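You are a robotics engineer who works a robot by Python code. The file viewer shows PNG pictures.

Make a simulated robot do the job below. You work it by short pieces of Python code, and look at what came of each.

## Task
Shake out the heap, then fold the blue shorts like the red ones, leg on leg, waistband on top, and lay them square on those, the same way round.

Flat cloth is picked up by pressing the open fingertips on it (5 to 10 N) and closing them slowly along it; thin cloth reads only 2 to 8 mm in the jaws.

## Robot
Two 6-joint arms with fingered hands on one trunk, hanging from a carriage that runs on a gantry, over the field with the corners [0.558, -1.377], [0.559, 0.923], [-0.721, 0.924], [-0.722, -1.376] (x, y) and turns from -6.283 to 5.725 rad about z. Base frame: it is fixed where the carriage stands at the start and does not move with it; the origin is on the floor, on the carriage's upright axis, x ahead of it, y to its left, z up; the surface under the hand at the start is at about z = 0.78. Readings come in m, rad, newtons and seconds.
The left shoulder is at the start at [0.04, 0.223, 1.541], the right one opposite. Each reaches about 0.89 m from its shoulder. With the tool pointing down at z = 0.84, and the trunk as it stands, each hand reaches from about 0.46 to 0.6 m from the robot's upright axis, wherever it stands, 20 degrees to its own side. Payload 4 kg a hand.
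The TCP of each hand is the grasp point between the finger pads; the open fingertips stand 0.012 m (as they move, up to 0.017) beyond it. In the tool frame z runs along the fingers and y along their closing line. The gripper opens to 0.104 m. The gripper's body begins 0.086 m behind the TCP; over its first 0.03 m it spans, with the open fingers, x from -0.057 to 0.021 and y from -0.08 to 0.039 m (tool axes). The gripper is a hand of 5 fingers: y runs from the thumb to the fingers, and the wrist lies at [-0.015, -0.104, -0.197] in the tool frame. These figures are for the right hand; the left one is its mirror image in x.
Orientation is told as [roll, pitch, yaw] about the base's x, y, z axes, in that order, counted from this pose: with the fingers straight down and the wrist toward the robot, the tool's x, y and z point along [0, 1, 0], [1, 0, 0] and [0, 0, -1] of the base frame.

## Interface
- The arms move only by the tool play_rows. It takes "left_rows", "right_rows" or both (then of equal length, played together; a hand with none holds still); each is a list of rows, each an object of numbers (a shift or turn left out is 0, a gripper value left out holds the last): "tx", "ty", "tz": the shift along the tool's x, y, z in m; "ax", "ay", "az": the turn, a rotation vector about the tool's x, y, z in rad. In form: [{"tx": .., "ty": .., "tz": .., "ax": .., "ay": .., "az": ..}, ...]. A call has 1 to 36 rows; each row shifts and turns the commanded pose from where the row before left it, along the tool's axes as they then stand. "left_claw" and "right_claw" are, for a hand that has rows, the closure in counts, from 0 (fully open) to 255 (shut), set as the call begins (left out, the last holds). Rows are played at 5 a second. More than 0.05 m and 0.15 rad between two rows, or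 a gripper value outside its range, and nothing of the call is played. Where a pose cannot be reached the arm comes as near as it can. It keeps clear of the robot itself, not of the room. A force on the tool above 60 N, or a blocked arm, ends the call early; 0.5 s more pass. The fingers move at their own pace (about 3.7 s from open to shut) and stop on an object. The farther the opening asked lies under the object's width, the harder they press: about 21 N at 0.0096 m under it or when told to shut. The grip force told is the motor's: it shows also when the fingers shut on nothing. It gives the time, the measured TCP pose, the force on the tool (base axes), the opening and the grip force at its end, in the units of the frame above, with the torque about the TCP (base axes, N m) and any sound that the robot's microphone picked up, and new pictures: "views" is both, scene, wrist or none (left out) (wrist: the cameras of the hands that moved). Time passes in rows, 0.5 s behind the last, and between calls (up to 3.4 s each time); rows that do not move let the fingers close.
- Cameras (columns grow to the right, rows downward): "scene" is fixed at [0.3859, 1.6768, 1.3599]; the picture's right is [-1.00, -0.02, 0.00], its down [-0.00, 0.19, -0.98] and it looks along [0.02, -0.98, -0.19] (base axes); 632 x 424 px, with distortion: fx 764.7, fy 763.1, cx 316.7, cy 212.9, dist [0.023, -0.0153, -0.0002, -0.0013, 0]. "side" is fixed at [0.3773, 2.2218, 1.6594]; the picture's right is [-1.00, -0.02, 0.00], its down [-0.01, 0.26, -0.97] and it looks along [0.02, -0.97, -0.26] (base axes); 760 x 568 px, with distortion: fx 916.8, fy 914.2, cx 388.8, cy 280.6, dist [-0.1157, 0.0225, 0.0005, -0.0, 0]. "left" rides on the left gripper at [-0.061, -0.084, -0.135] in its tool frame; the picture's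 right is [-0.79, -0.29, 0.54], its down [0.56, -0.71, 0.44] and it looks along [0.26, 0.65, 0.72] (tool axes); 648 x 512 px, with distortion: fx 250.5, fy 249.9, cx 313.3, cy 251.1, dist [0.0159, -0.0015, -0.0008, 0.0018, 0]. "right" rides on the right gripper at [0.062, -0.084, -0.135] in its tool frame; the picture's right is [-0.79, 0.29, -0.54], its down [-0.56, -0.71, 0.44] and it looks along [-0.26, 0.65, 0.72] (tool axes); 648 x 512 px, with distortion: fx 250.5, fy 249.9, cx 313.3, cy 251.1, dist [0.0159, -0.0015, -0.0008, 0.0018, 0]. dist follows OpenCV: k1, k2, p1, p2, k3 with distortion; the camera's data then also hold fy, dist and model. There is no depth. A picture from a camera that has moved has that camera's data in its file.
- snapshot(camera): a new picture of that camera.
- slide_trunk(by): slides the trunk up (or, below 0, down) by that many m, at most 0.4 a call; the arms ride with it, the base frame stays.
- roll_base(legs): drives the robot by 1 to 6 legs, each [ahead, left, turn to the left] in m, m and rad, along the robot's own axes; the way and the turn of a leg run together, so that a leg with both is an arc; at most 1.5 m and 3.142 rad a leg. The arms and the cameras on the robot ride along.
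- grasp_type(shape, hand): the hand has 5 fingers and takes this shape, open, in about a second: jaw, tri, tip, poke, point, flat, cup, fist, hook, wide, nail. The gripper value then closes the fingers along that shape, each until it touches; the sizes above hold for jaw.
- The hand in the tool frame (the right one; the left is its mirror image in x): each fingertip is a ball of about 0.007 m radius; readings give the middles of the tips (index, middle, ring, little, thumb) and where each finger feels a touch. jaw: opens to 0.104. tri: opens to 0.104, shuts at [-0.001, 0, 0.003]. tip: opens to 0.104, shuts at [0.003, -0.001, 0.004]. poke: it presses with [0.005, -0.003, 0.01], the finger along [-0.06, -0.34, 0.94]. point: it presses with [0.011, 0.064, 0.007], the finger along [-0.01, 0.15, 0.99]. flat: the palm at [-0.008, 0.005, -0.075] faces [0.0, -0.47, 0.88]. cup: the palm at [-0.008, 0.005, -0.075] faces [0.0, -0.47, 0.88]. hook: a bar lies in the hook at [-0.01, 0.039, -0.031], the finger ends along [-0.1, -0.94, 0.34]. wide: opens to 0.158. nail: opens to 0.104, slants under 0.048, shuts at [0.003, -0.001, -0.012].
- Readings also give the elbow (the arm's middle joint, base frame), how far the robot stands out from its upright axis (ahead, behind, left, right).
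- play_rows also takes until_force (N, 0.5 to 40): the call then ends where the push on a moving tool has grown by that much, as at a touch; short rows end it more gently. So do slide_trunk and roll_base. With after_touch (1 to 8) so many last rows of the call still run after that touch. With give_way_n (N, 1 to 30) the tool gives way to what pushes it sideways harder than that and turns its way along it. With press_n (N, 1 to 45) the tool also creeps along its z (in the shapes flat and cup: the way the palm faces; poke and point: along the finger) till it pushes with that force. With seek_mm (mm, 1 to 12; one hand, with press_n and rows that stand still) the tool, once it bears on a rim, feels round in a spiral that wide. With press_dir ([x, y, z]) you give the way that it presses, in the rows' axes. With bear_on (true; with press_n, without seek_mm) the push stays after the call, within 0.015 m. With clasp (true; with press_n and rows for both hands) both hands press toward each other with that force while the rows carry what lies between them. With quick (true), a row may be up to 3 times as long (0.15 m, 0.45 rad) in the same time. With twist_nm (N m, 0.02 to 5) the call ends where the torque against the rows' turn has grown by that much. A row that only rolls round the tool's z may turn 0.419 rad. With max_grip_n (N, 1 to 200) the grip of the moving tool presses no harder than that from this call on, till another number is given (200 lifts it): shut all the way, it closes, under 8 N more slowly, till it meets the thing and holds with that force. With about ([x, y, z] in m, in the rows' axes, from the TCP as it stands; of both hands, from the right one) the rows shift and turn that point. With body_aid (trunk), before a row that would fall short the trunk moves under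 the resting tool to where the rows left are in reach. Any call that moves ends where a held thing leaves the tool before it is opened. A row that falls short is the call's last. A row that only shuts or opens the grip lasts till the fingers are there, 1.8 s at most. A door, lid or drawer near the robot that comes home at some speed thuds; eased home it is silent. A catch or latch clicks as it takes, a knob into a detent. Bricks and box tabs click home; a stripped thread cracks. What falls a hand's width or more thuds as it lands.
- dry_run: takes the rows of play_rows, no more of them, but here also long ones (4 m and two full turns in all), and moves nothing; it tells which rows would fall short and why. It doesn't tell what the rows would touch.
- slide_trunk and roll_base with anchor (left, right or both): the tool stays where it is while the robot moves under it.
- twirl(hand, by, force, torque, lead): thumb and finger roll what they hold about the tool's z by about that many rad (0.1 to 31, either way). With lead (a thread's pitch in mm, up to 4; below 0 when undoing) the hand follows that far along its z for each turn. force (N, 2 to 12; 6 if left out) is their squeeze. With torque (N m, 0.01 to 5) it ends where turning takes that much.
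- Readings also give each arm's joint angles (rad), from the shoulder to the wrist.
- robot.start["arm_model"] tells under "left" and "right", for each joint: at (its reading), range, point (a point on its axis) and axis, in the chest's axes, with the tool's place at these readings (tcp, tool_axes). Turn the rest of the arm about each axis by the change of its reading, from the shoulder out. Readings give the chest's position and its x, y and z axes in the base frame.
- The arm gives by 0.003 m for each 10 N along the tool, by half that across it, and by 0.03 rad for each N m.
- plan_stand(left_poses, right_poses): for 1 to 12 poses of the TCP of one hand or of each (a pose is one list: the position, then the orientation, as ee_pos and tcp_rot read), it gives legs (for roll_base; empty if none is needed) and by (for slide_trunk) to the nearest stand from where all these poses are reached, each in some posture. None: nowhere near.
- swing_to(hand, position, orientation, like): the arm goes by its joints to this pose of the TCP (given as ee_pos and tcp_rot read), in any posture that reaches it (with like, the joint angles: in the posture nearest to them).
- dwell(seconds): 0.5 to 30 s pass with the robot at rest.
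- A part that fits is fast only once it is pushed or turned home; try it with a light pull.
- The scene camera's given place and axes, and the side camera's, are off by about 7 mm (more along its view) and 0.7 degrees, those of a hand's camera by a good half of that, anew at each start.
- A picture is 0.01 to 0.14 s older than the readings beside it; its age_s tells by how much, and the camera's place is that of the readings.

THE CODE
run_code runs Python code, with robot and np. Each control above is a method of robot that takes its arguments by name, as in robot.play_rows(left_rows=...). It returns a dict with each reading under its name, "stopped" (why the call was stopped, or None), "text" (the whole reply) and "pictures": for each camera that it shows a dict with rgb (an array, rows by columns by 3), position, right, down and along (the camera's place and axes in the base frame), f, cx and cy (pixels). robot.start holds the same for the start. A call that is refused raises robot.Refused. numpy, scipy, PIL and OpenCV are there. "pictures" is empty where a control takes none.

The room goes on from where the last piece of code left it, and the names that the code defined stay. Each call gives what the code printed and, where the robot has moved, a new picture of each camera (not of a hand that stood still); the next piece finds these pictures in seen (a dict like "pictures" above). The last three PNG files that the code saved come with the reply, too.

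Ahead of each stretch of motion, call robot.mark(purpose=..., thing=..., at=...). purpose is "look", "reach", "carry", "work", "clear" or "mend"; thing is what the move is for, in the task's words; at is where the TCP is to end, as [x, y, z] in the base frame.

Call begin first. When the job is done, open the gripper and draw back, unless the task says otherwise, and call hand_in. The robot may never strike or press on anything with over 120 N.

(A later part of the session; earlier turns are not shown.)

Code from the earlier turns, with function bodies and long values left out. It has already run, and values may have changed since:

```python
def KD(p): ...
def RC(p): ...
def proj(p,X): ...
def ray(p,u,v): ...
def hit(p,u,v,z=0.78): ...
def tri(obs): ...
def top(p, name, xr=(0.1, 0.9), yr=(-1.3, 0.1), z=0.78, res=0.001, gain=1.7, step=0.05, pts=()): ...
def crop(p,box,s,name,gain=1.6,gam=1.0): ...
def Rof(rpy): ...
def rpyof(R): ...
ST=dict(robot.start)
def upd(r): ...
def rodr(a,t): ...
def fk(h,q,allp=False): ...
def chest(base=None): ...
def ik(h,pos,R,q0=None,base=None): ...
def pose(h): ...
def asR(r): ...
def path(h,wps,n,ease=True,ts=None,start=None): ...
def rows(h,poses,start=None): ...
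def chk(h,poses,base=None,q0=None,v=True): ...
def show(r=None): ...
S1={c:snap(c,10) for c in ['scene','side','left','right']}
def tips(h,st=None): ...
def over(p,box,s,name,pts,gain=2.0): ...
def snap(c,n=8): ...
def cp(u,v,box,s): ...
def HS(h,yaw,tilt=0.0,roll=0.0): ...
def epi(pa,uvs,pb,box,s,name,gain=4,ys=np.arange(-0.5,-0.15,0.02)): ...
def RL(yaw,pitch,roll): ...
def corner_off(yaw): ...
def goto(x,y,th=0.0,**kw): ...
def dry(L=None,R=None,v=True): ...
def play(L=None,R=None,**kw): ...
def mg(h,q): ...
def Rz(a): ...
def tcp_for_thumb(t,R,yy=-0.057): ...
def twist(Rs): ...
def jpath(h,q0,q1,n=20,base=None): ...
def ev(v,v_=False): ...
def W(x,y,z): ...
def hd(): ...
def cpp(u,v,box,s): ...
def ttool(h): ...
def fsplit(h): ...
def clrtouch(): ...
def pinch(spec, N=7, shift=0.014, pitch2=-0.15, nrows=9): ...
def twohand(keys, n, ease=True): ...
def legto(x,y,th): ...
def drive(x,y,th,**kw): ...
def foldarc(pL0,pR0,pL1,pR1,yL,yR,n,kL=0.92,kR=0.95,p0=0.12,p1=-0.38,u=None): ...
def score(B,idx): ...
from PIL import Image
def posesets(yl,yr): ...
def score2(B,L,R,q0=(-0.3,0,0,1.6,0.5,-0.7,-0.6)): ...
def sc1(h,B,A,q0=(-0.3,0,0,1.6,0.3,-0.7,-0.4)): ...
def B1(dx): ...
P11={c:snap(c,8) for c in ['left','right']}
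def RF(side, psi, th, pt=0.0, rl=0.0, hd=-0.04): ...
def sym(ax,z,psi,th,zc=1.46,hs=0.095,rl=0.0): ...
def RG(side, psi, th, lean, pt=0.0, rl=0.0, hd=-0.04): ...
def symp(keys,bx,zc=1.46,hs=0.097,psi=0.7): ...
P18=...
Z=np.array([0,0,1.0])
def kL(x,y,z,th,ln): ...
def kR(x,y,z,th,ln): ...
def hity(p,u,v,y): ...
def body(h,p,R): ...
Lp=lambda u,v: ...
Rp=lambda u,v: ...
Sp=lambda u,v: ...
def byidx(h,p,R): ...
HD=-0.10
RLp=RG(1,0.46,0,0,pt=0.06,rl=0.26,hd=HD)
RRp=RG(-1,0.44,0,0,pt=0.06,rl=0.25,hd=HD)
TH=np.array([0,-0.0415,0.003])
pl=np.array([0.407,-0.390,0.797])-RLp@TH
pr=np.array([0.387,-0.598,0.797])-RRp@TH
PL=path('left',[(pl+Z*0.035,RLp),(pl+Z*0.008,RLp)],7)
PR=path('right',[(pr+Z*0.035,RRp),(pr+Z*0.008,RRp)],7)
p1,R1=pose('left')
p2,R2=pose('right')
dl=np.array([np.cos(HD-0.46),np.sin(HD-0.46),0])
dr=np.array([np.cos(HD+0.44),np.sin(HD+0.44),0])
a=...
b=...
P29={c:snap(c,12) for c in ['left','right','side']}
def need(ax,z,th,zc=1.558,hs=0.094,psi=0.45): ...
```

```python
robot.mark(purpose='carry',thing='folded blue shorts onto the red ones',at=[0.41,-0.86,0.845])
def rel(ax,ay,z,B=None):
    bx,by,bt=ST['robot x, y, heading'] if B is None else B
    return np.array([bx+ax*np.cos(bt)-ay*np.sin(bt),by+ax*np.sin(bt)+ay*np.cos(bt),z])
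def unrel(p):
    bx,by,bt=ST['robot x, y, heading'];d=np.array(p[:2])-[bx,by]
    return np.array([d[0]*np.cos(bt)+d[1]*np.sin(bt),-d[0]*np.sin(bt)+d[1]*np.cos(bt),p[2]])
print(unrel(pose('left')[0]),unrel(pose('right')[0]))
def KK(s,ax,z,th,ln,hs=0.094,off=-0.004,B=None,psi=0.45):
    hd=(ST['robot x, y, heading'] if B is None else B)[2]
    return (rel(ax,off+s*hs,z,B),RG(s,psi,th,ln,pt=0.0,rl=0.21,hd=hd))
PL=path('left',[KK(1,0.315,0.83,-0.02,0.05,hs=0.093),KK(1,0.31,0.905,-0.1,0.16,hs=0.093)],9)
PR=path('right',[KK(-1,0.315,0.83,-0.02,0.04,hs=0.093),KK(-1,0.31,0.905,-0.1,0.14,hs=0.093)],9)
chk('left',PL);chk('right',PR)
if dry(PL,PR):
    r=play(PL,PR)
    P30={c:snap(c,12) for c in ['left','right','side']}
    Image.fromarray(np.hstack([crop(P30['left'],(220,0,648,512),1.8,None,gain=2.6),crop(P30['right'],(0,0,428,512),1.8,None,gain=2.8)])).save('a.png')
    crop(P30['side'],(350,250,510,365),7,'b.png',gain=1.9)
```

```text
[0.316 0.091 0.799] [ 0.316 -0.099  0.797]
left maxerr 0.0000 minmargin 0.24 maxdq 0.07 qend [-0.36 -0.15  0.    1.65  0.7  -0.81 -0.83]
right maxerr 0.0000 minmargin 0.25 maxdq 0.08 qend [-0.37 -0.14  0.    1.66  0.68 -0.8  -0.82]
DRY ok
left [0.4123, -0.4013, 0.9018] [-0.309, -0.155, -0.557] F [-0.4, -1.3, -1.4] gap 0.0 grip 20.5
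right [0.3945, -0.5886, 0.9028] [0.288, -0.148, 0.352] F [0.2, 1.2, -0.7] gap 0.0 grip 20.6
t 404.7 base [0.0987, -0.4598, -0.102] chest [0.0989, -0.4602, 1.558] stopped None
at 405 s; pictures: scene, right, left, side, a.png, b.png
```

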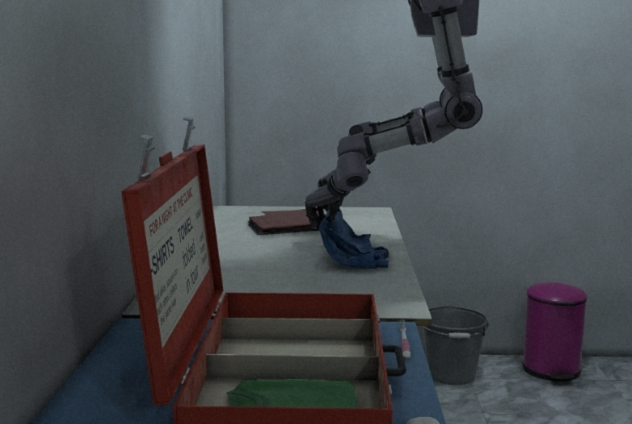

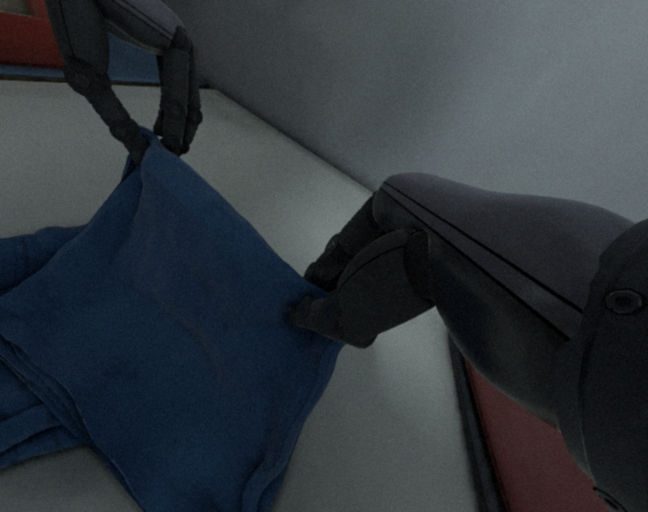

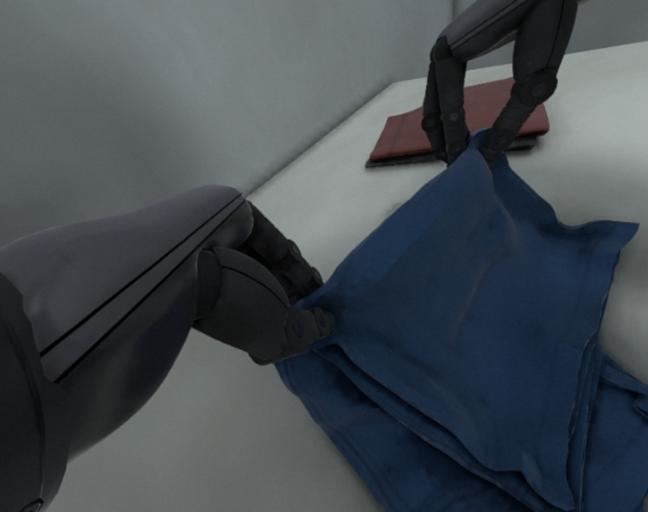

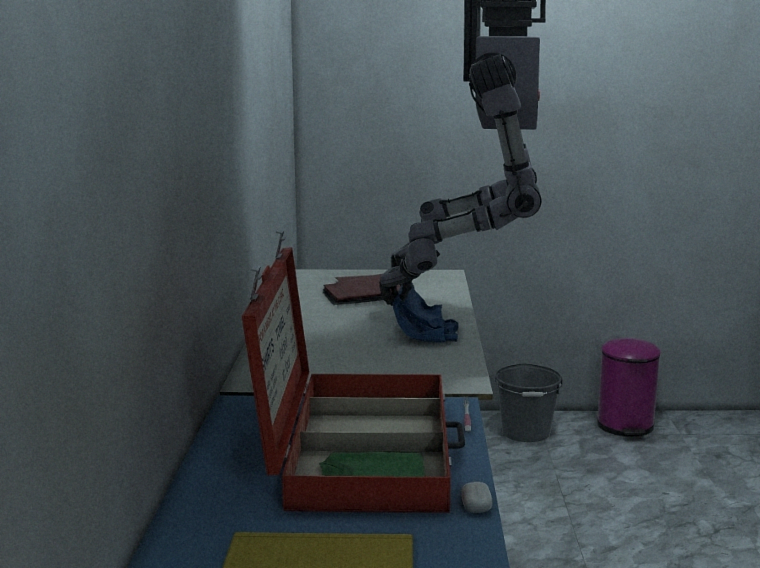

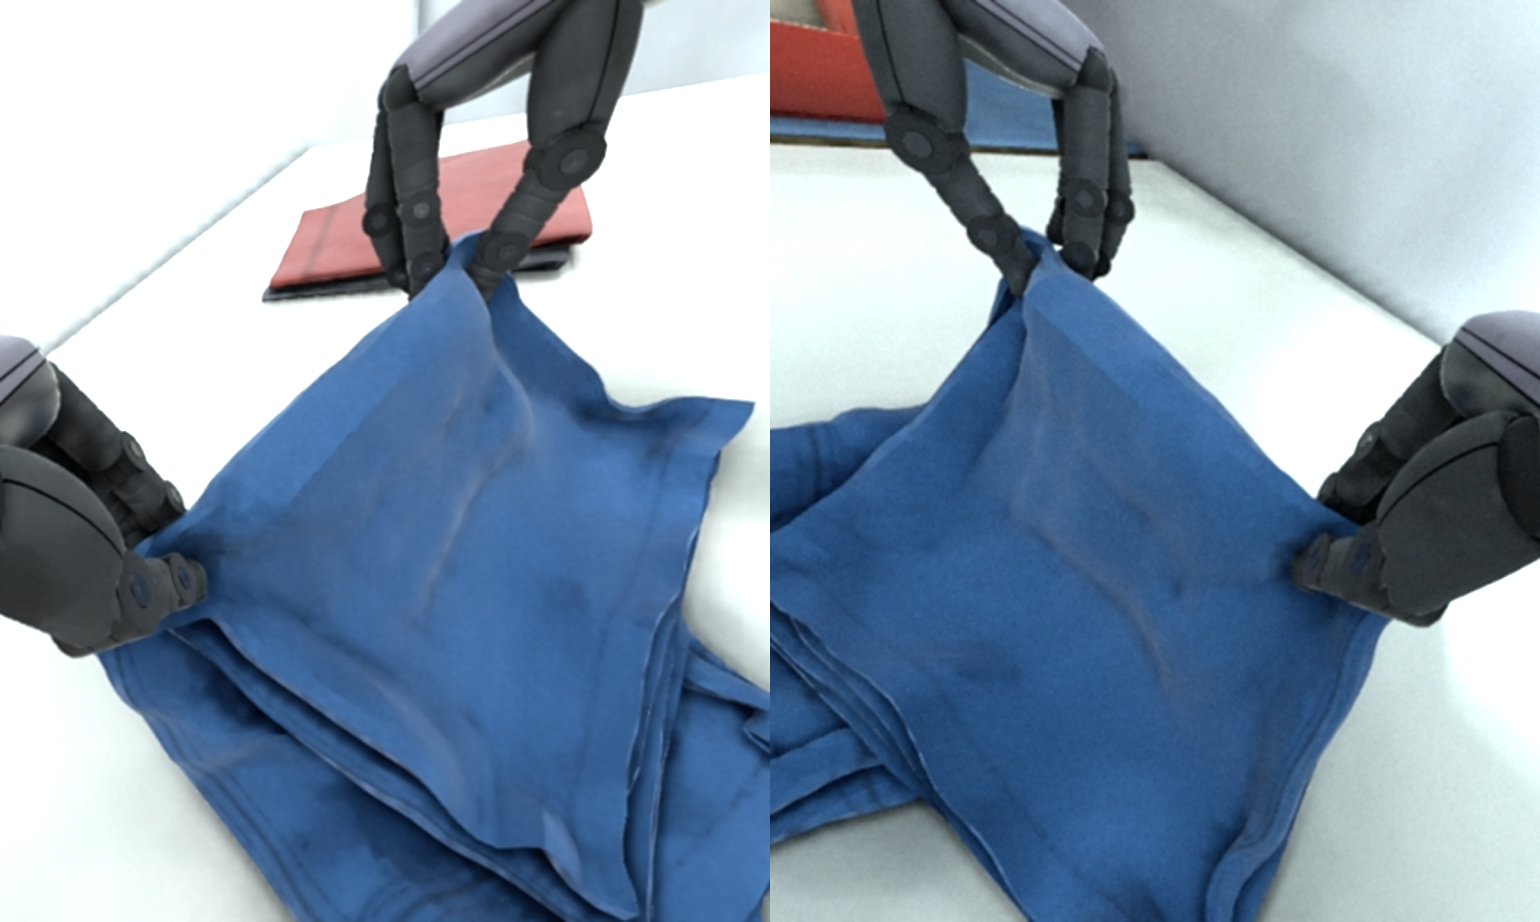

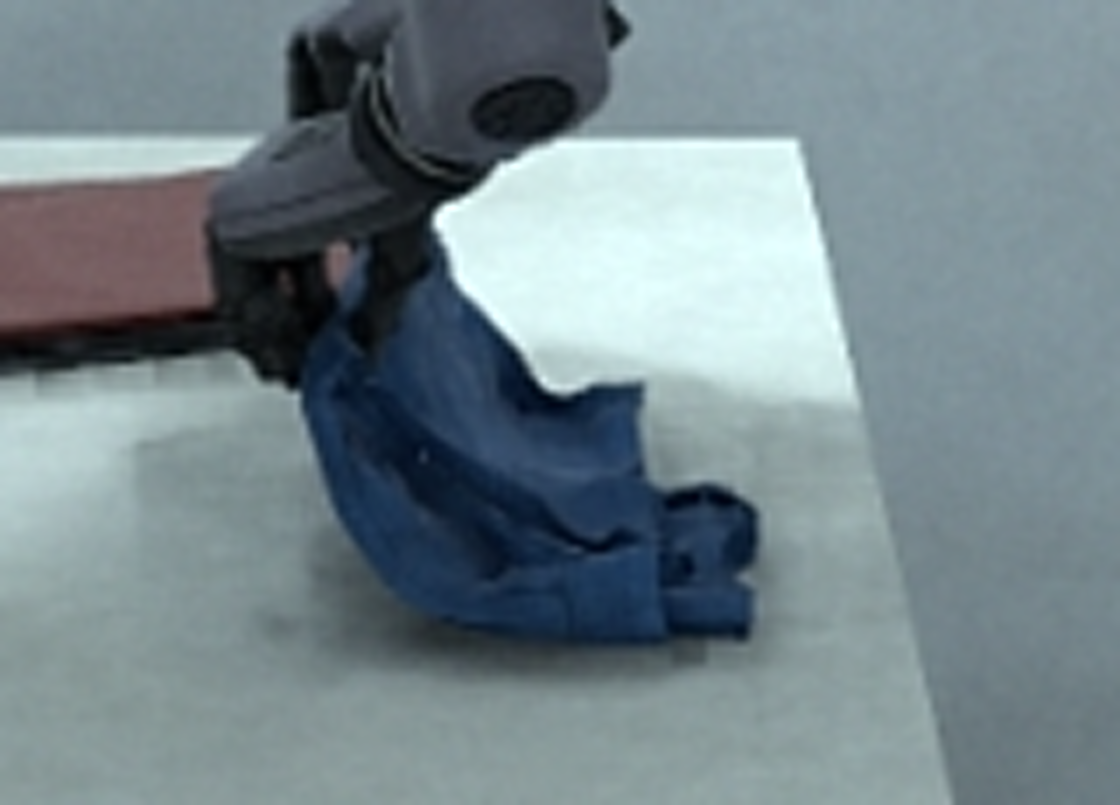

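```python
PL=path('left',[KK(1,0.315,0.99,-0.15,0.245,hs=0.093),KK(1,0.345,1.055,-0.17,0.29,hs=0.093),KK(1,0.40,1.078,-0.17,0.28,hs=0.093)],16)
PR=path('right',[KK(-1,0.315,0.99,-0.15,0.225,hs=0.093),KK(-1,0.345,1.055,-0.17,0.27,hs=0.093),KK(-1,0.40,1.078,-0.17,0.26,hs=0.093)],16)
chk('left',PL);chk('right',PR)
if dry(PL,PR):
    r=play(PL,PR)
    P31={c:snap(c,8) for c in ['left','right','side','scene']}
    Image.fromarray(np.hstack([crop(P31['left'],(220,0,648,512),1.8,None,gain=2.6),crop(P31['right'],(0,0,428,512),1.8,None,gain=2.8)])).save('a.png')
    crop(P31['side'],(300,200,470,365),6,'b.png',gain=1.9)
```

```text
left maxerr 0.0000 minmargin 0.25 maxdq 0.05 qend [-0.23 -0.15  0.    2.04  0.63 -1.18 -0.51]
right maxerr 0.0000 minmargin 0.26 maxdq 0.05 qend [-0.24 -0.14  0.    2.05  0.62 -1.18 -0.5 ]
DRY ok
left [0.5056, -0.4113, 1.0784] [-0.393, -0.277, -0.55] F [-0.4, -1.4, -1.7] gap 0.0 grip 20.7
right [0.4858, -0.598, 1.0771] [0.377, -0.267, 0.347] F [-0.1, 0.9, -1.4] gap 0.0 grip 20.7
t 408.5 base [0.0987, -0.4598, -0.102] chest [0.0987, -0.4602, 1.558] stopped None
at 410 s; pictures: scene, right, left, side, a.png, b.png
```

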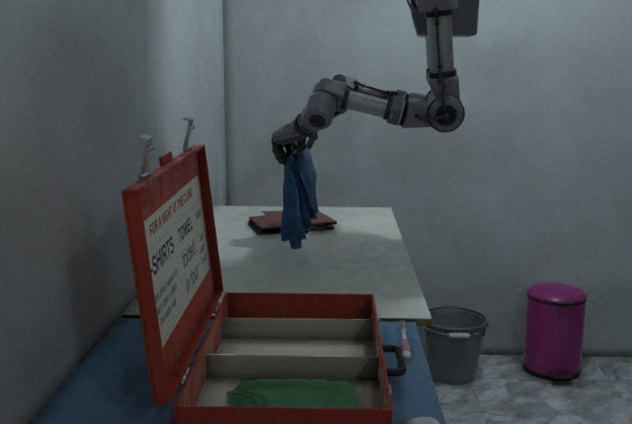

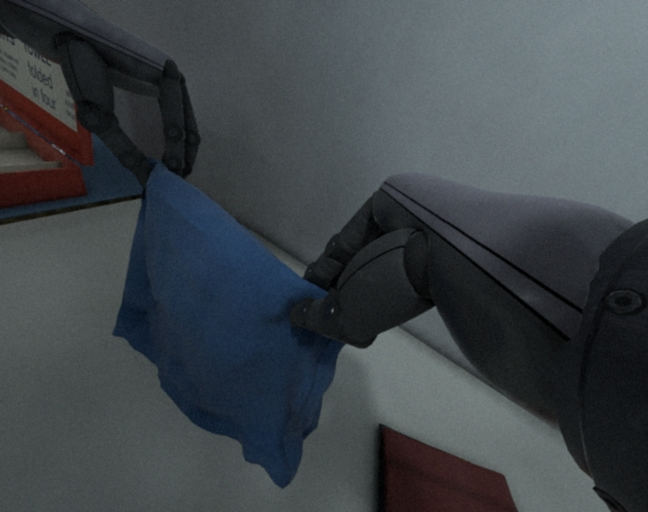

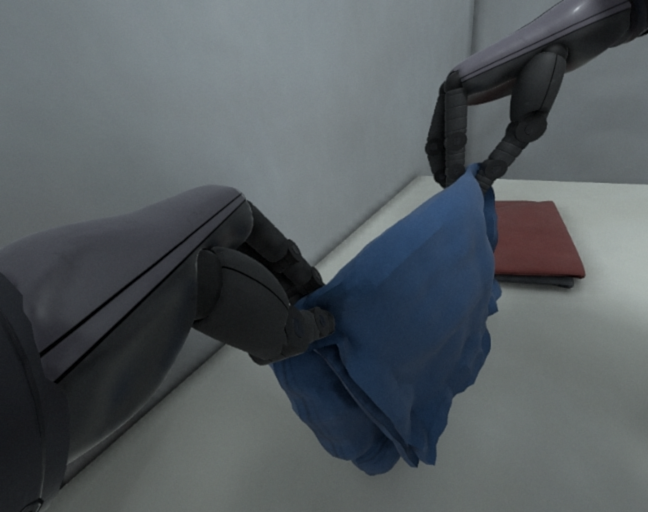

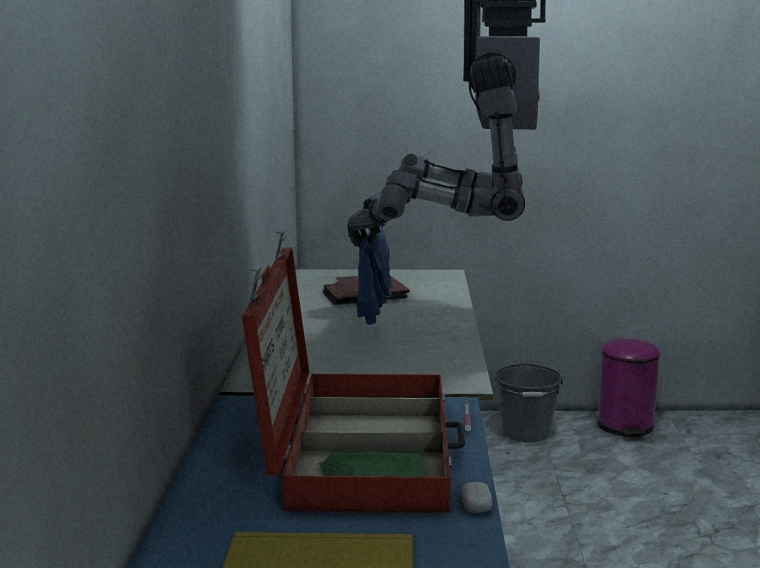

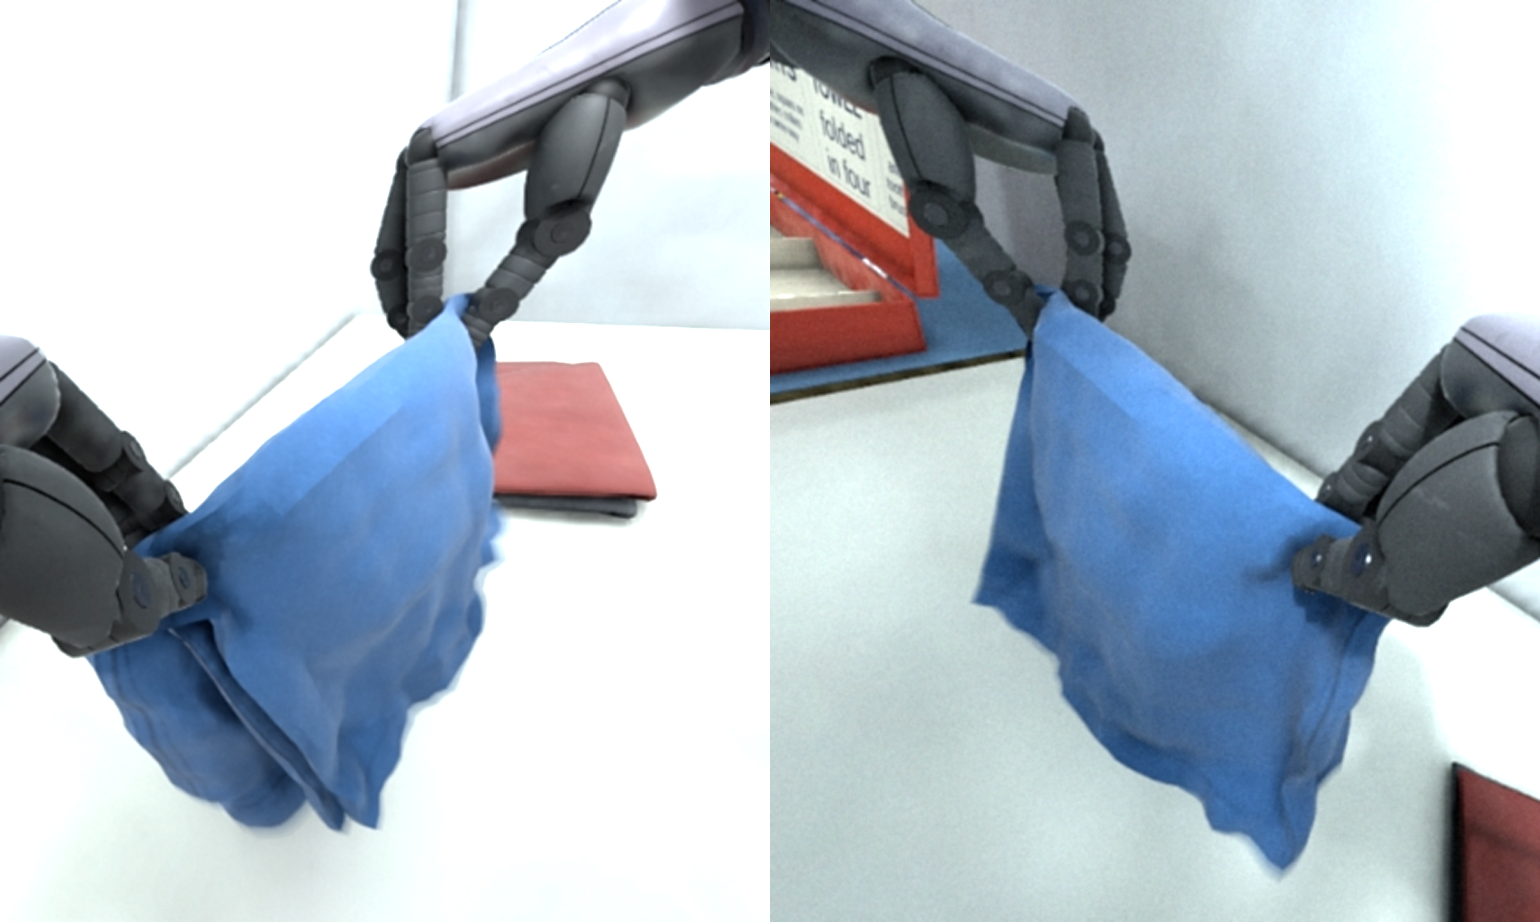

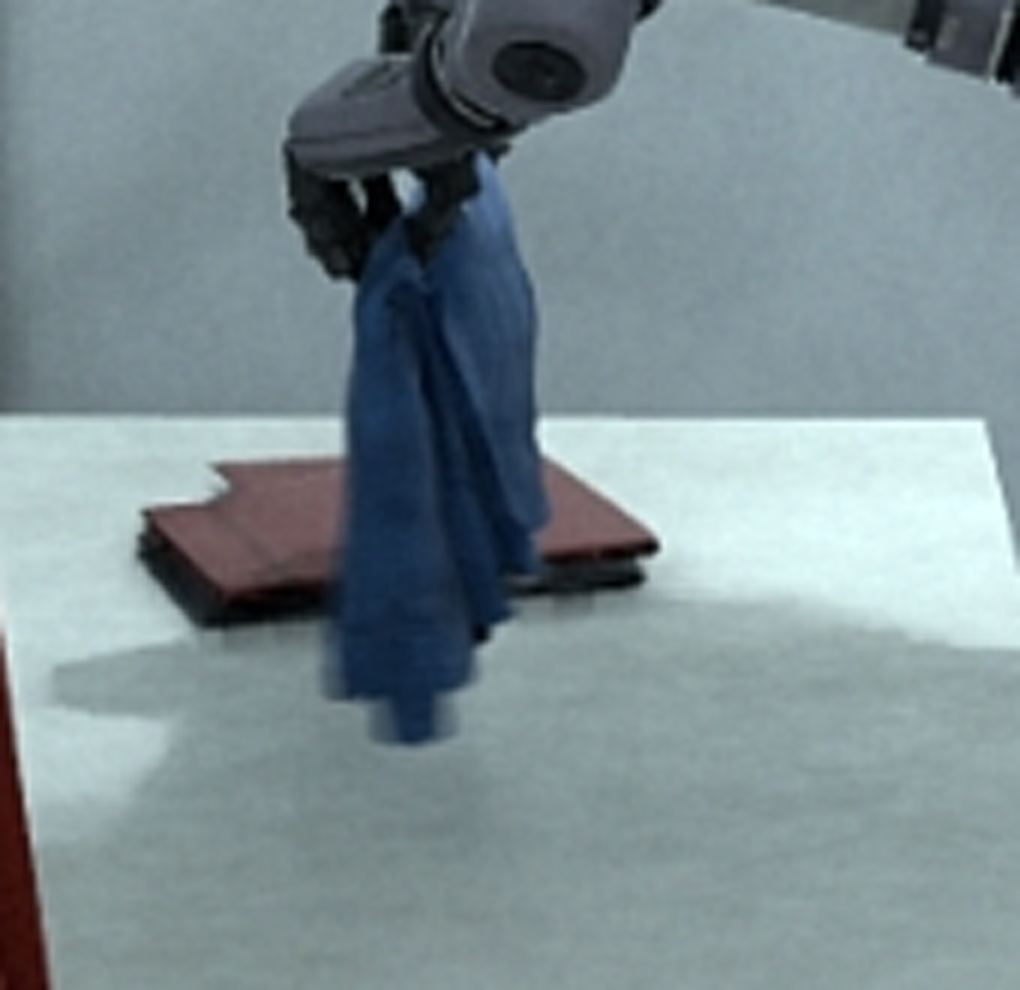

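```python
print('lowest',hity(P31['side'],368.3,323.7,-0.375),'outer ply edge',hity(P31['side'],368,316,-0.37))
crop(S1['right'],(0,0,648,512),1,None)
def s1px(x,y): return proj(S1['right'],np.array([x,y,0.80]))
L11=lambda u,v:(P11['left'],320+u/5,35+v/5)
R11=lambda u,v:(P11['right'],180+u/4.5,160+v/4.5)
S=lambda x,y:(S1['right'],*s1px(x,y))
print('C0 fold left',tri([L11(815,592),R11(82,388),S(0.379,-0.834)]))
print('fold right',tri([L11(838,58),R11(703,922),S(0.468,-1.085)]))
print('band left',tri([L11(57,775),R11(478,60),S(0.622,-0.74)]))
print('band right',tri([L11(148,467),S(0.688,-0.914)]))
print('hem',tri([L11(322,280),S(0.654,-1.028)]),tri([L11(358,248),S(0.646,-1.05)]))
Bt=[0.316,-0.998,0.36]
for k in [(0.40,1.078,-0.17,0.27),(0.375,1.04,-0.2,0.245),(0.285,0.965,-0.32,0.16),(0.225,0.905,-0.42,0.08),(0.16,0.85,-0.5,0.0),(0.16,0.85,-0.6,0.0),(0.125,0.865,-0.5,0.02),(0.11,0.95,-0.3,0.17)]:
    p,R=KK(1,*k,B=Bt,off=0);q,e,m=ik('left',p,R,q0=(-0.3,0,0,1.6,1.2,-0.7,-1.3),base=Bt+[1.558]);print(k,'mg %.2f'%mg('left',q),round(e,3),np.round(q,2))
```

```text
lowest [ 0.498 -0.375  0.83 ] outer ply edge [ 0.498 -0.37   0.856]
C0 fold left (array([ 0.377, -0.835,  0.803]), [array([-2., -0.]), array([-0.4,  0.4]), array([-1.2,  1.4])])
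fold right (array([ 0.463, -1.083,  0.805]), [array([-2.1,  0.3]), array([0.4, 1. ]), array([-1.3,  1.4])])
band left (array([ 0.617, -0.743,  0.805]), [array([-0.3, -0. ]), array([0.3, 0.2]), array([-0.5,  0.2])])
band right (array([ 0.681, -0.915,  0.806]), [array([-0.4, -0.1]), array([-0.1,  0.4])])
hem (array([ 0.65 , -1.028,  0.803]), [array([-0.4, -0. ]), array([-0.2,  0.5])]) (array([ 0.644, -1.05 ,  0.8  ]), [array([-0.5, -0. ]), array([-0.2,  0.6])])
(0.4, 1.078, -0.17, 0.27) mg 0.05 0.0 [-0.23 -0.14  0.    2.05  0.63 -1.18 -0.5 ]
(0.375, 1.04, -0.2, 0.245) mg 0.05 0.0 [-0.32 -0.14  0.    2.    0.66 -1.06 -0.62]
(0.285, 0.965, -0.32, 0.16) mg 0.05 0.0 [-0.57 -0.14  0.    1.92  0.87 -0.74 -1.04]
(0.225, 0.905, -0.42, 0.08) mg 0.10 0.0 [-0.65 -0.09  0.    1.74  1.29 -0.52 -1.57]
(0.16, 0.85, -0.5, 0.0) mg 0.19 0.0 [-0.65 -0.    0.    1.4   2.13 -0.51 -2.45]
(0.16, 0.85, -0.6, 0.0) mg 0.22 0.0 [-0.61  0.03  0.    1.25  2.4  -0.65 -2.74]
(0.125, 0.865, -0.5, 0.02) mg 0.20 0.0 [-0.74  0.01  0.    1.46  2.18 -0.54 -2.49]
(0.11, 0.95, -0.3, 0.17) mg 0.13 0.0 [-0.95 -0.06  0.    1.97  1.33 -0.6  -1.5 ]
at 410 s; pictures: none, as the robot has not moved
```

```python
C0=np.array([0.377,-0.835]);HR=0.352;e1=np.array([np.cos(HR),np.sin(HR)]);e2=np.array([np.sin(HR),-np.cos(HR)])
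def uv(p): d=np.array(p[:2])-C0;return np.round([d@e1,d@e2,p[2]],4)
def W(u,v,z): return np.r_[C0+u*e1+v*e2,z]
bt=C0+(0.28-0.40)*e1+0.131*e2;print(bt,legto(bt[0],bt[1],HR))
r=drive(bt[0],bt[1],HR)
print(uv(pose('left')[0]),uv(pose('right')[0]))
P32={c:snap(c,8) for c in ['left','right','side']}
Image.fromarray(np.hstack([crop(P32['left'],(220,0,648,512),1.8,None,gain=2.6),crop(P32['right'],(0,0,428,512),1.8,None,gain=2.8)])).save('a.png')
crop(P32['side'],(270,170,440,320),6,'b.png',gain=1.9)
```

```text
[ 0.31  -0.999] [np.float64(0.14313753396776507), np.float64(-0.5664679242741548), 0.45399999999999996]
left [0.6546, -0.7763, 1.0786] [-0.393, -0.278, -0.099] F [0.5, -1.2, -1.8] gap 0.0 grip 21.0
right [0.7187, -0.9525, 1.0773] [0.375, -0.267, 0.798] F [-0.3, 0.5, -1.1] gap 0.0 grip 21.3
t 415.1 base [0.3093, -0.9953, 0.347] chest [0.3095, -0.997, 1.558] stopped None
[0.281 0.041 1.079] [0.28  0.228 1.077]
at 416 s; pictures: scene, right, left, side, a.png, b.png
```

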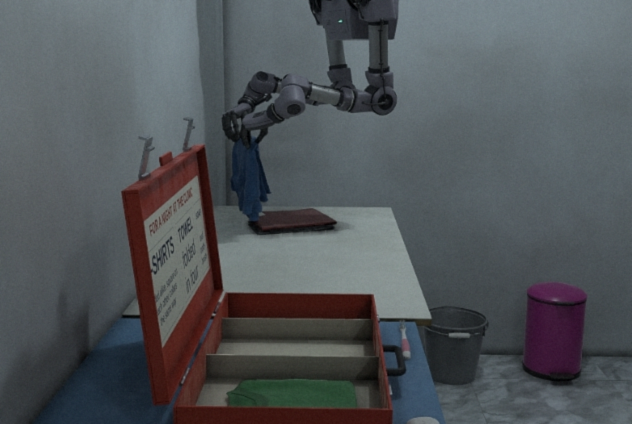

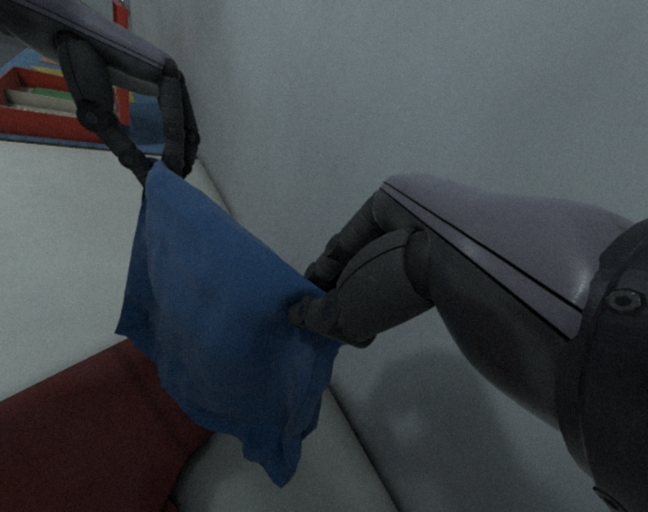

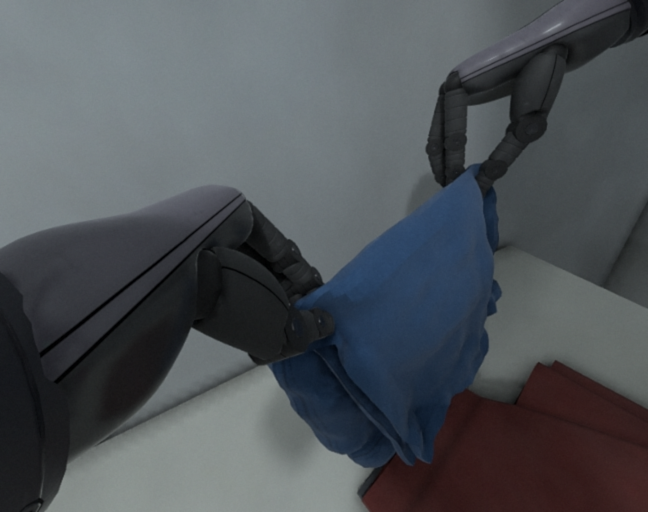

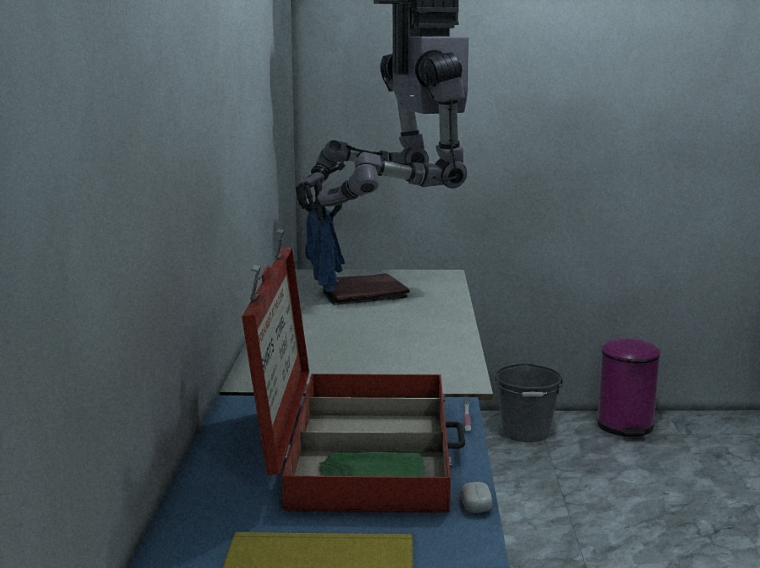

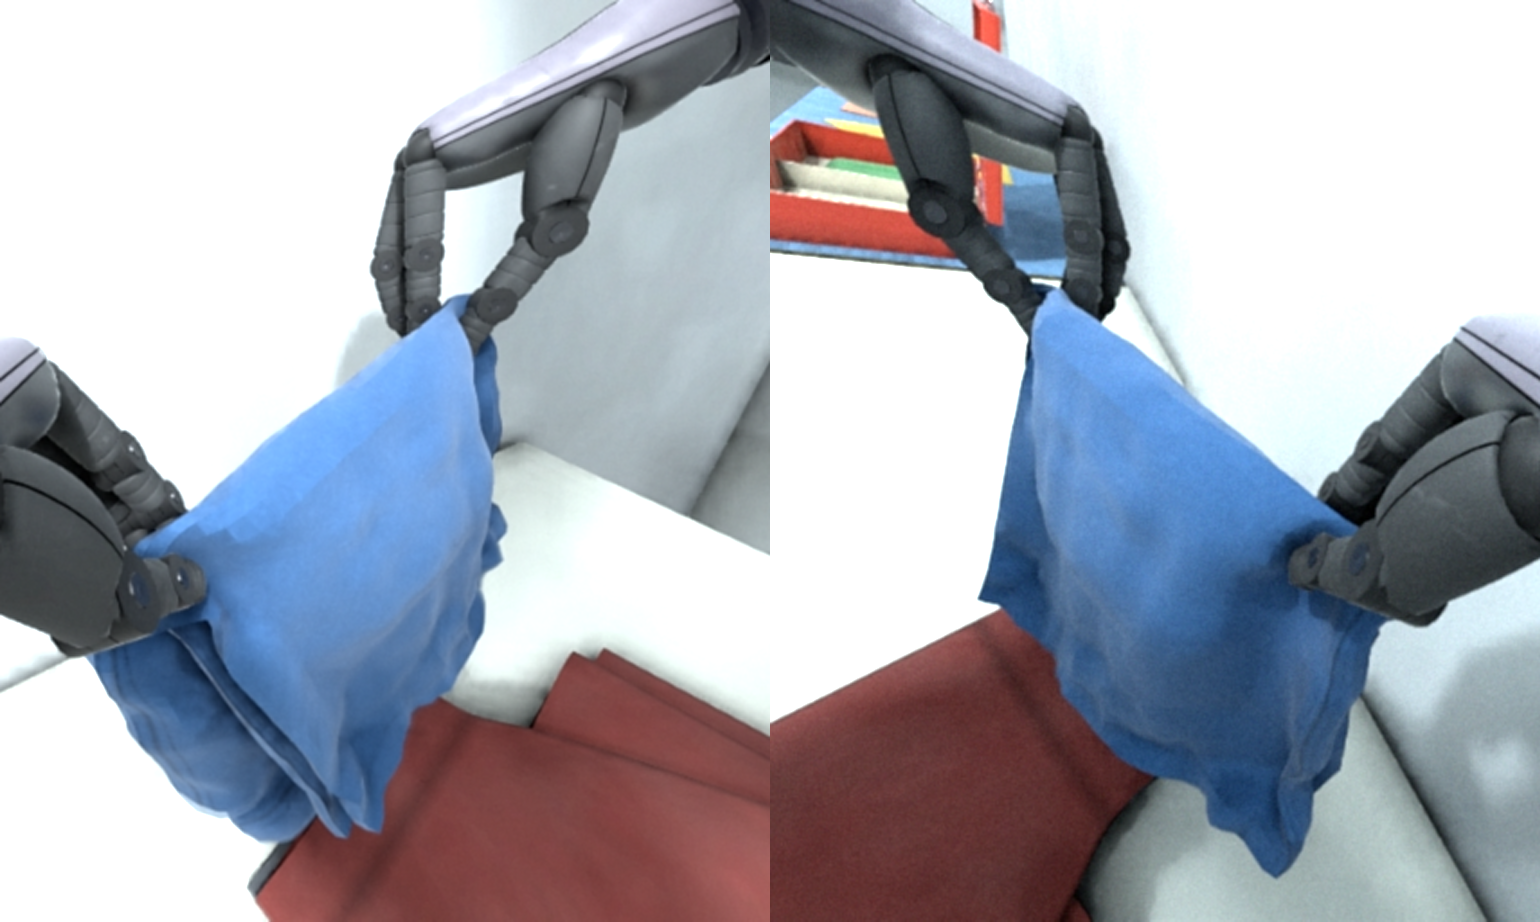

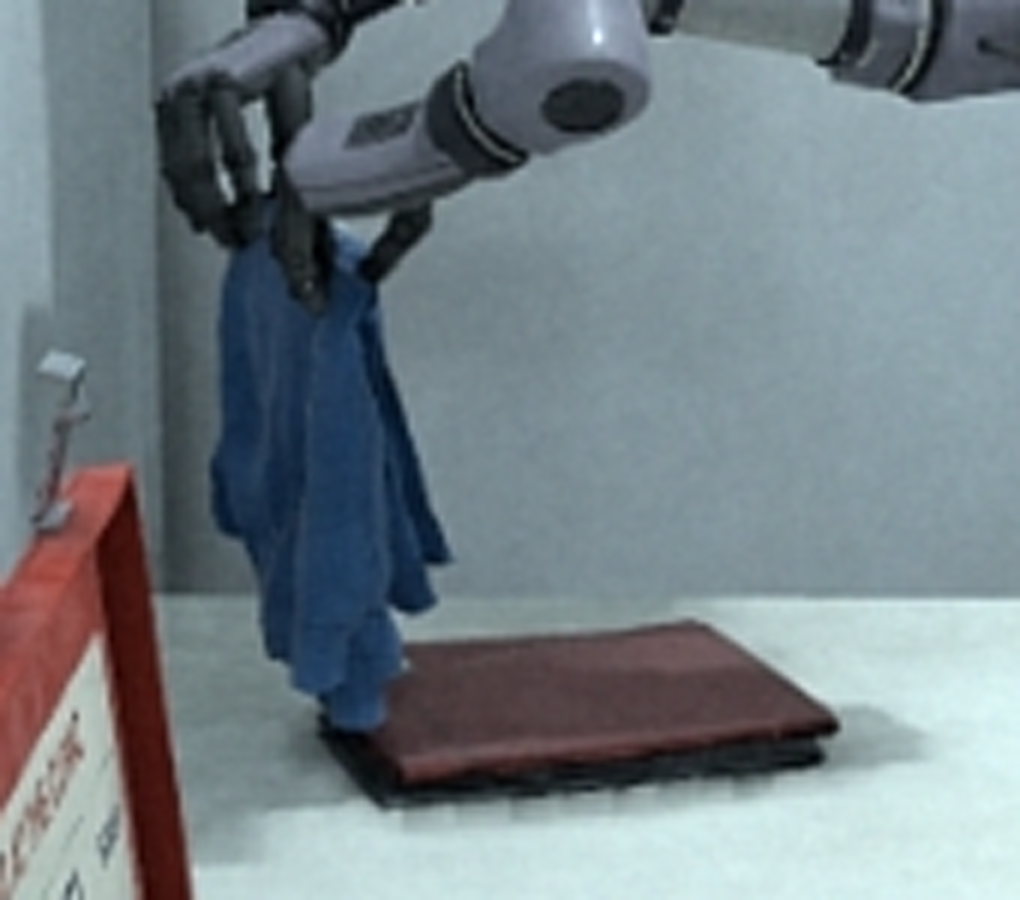

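```python
Lq=lambda u,v:(P32['left'],220+u/1.8,v/1.8);Rq=lambda u,v:(P32['right'],(u-770)/1.8,v/1.8);Sq=lambda u,v:(P32['side'],270+u/6,170+v/6)
for nm,o in [('top leg inner corner',[Lq(378,830),Rq(978,600),Sq(452,562)]),('other leg inner',[Lq(345,835),Sq(425,608)]),('outer corner',[Rq(1278,876),Lq(503,515)]),('outer corner2',[Rq(1212,822),Lq(497,560)]),('band tip',[Lq(280,840),Sq(355,728)]),('hem mid',[Lq(413,708),Rq(1060,690)])]:
    X,e=tri(o);print(nm,uv(X),e)
crop(P32['left'],(250,250,520,500),4,'a.png',gain=2.4)
crop(P32['right'],(100,270,370,500),4,'b.png',gain=2.8)
```

```text
top leg inner corner [0.213 0.055 0.906] [array([-0.8,  0.5]), array([-1.5,  1.1]), array([-0.4, -0.1])]
other leg inner [0.229 0.048 0.881] [array([-1.2, -2.2]), array([0.5, 0.2])]
outer corner [0.25  0.284 0.908] [array([ 0.1, -0.1]), array([0.1, 0.1])]
outer corner2 [0.24  0.244 0.905] [array([-2.1,  2.5]), array([-2. , -1.2])]
band tip [0.271 0.029 0.818] [array([-3.1, -6.9]), array([1.9, 0.5])]
hem mid [0.23  0.127 0.886] [array([3.1, 2.4]), array([ 3. , -2.4])]
at 416 s; pictures: a.png, b.png
```

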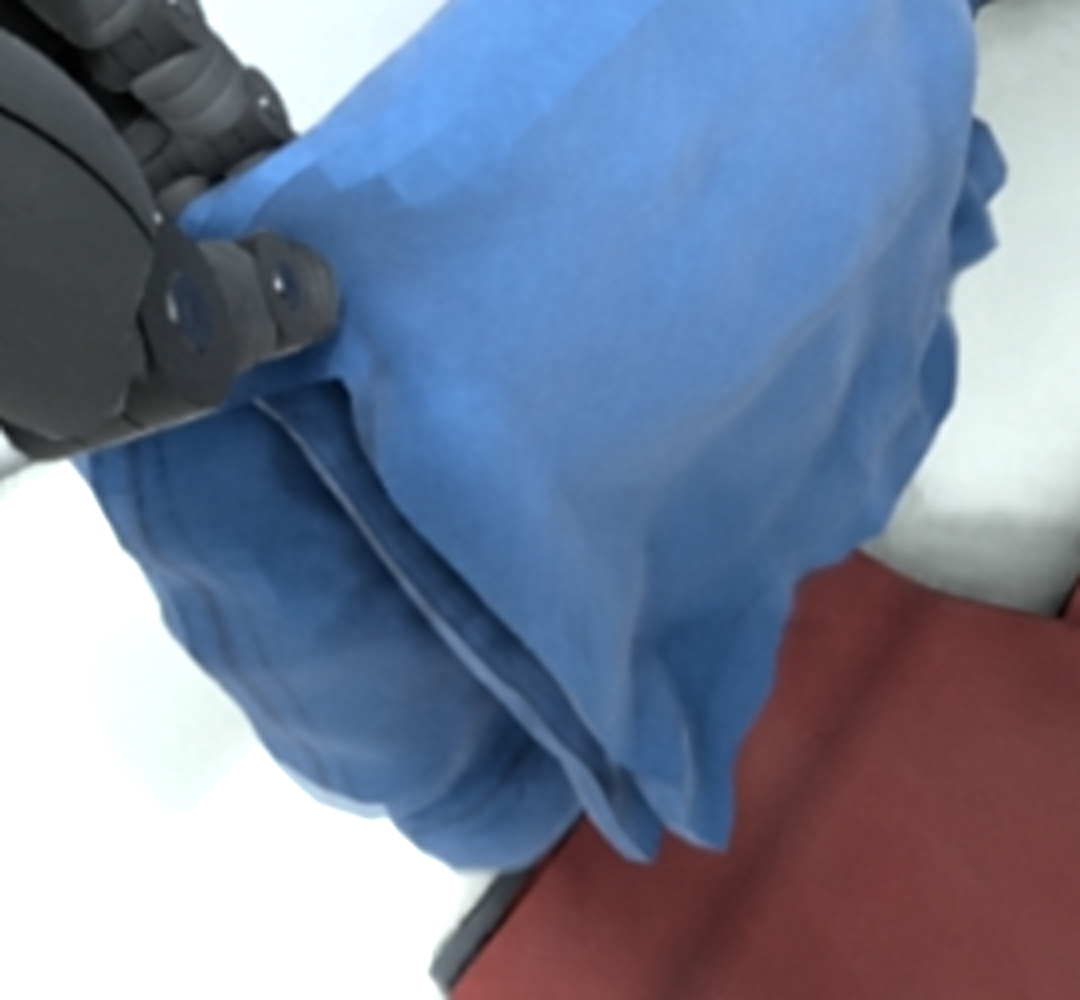

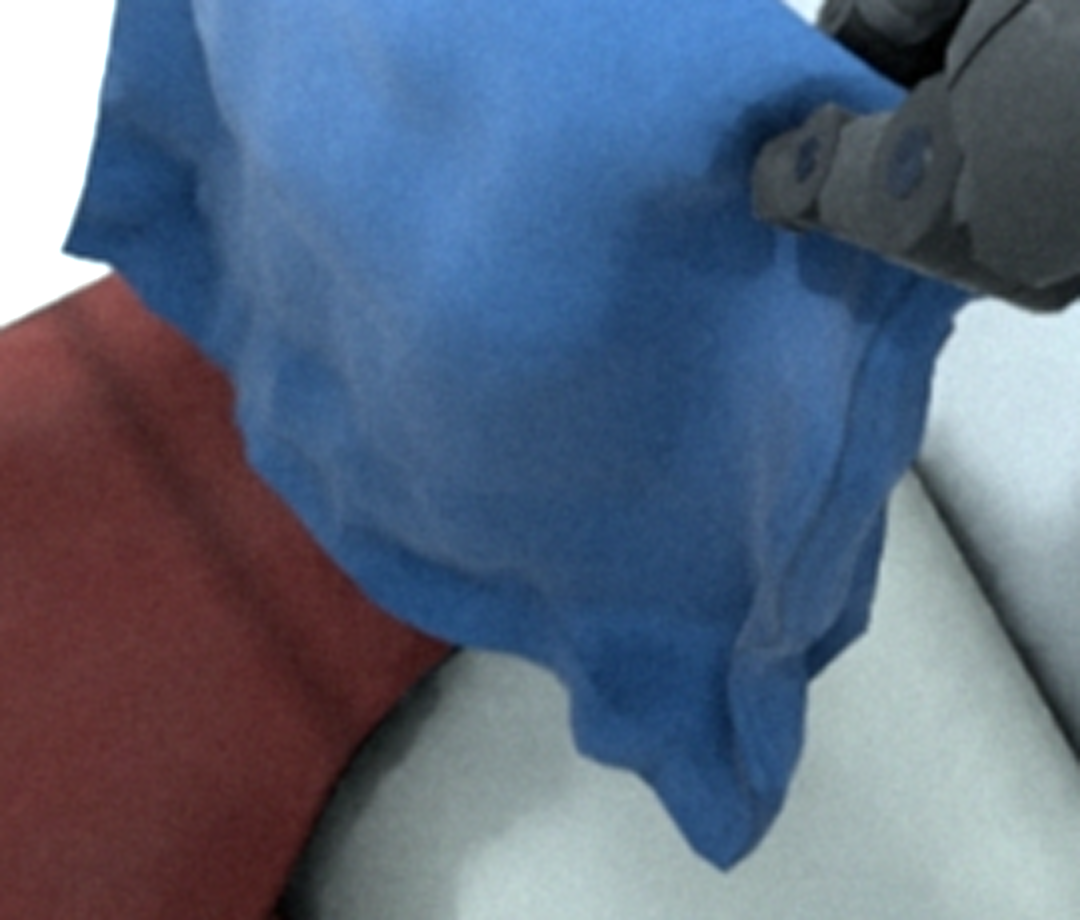

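```python
def KW(s,u,z,th,ln,vm=0.1345,hs=0.0935,psi=0.45):
    return (W(u,vm-s*hs,z),RG(s,psi,th,ln,pt=0.0,rl=0.21,hd=HR))
PL=path('left',[KW(1,0.287,1.045,-0.52,0.19)],8);PR=path('right',[KW(-1,0.287,1.045,-0.52,0.17)],8)
chk('left',PL);chk('right',PR)
if dry(PL,PR):
    r=play(PL,PR)
    P33={c:snap(c,8) for c in ['left','right','side']}
    Image.fromarray(np.hstack([crop(P33['left'],(220,0,648,512),1.8,None,gain=2.6),crop(P33['right'],(0,0,428,512),1.8,None,gain=2.8)])).save('a.png')
    crop(P33['side'],(270,170,440,320),6,'b.png',gain=1.9)
```

```text
left maxerr 0.0000 minmargin 0.24 maxdq 0.08 qend [-0.35 -0.15  0.    1.96  0.85 -0.79 -0.99]
right maxerr 0.0000 minmargin 0.26 maxdq 0.08 qend [-0.35 -0.13  0.    1.96  0.84 -0.78 -0.98]
DRY ok
left [0.6603, -0.7754, 1.0442] [-0.131, -0.541, -0.173] F [0.4, -0.7, -1.7] gap 0.0 grip 21.2
right [0.7249, -0.9511, 1.0449] [0.115, -0.532, 0.869] F [-0.3, 0.2, -1.3] gap 0.0 grip 21.6
t 418.1 base [0.3095, -0.9957, 0.348] chest [0.3097, -0.9974, 1.558] stopped None
at 419 s; pictures: scene, right, left, side, a.png, b.png
```

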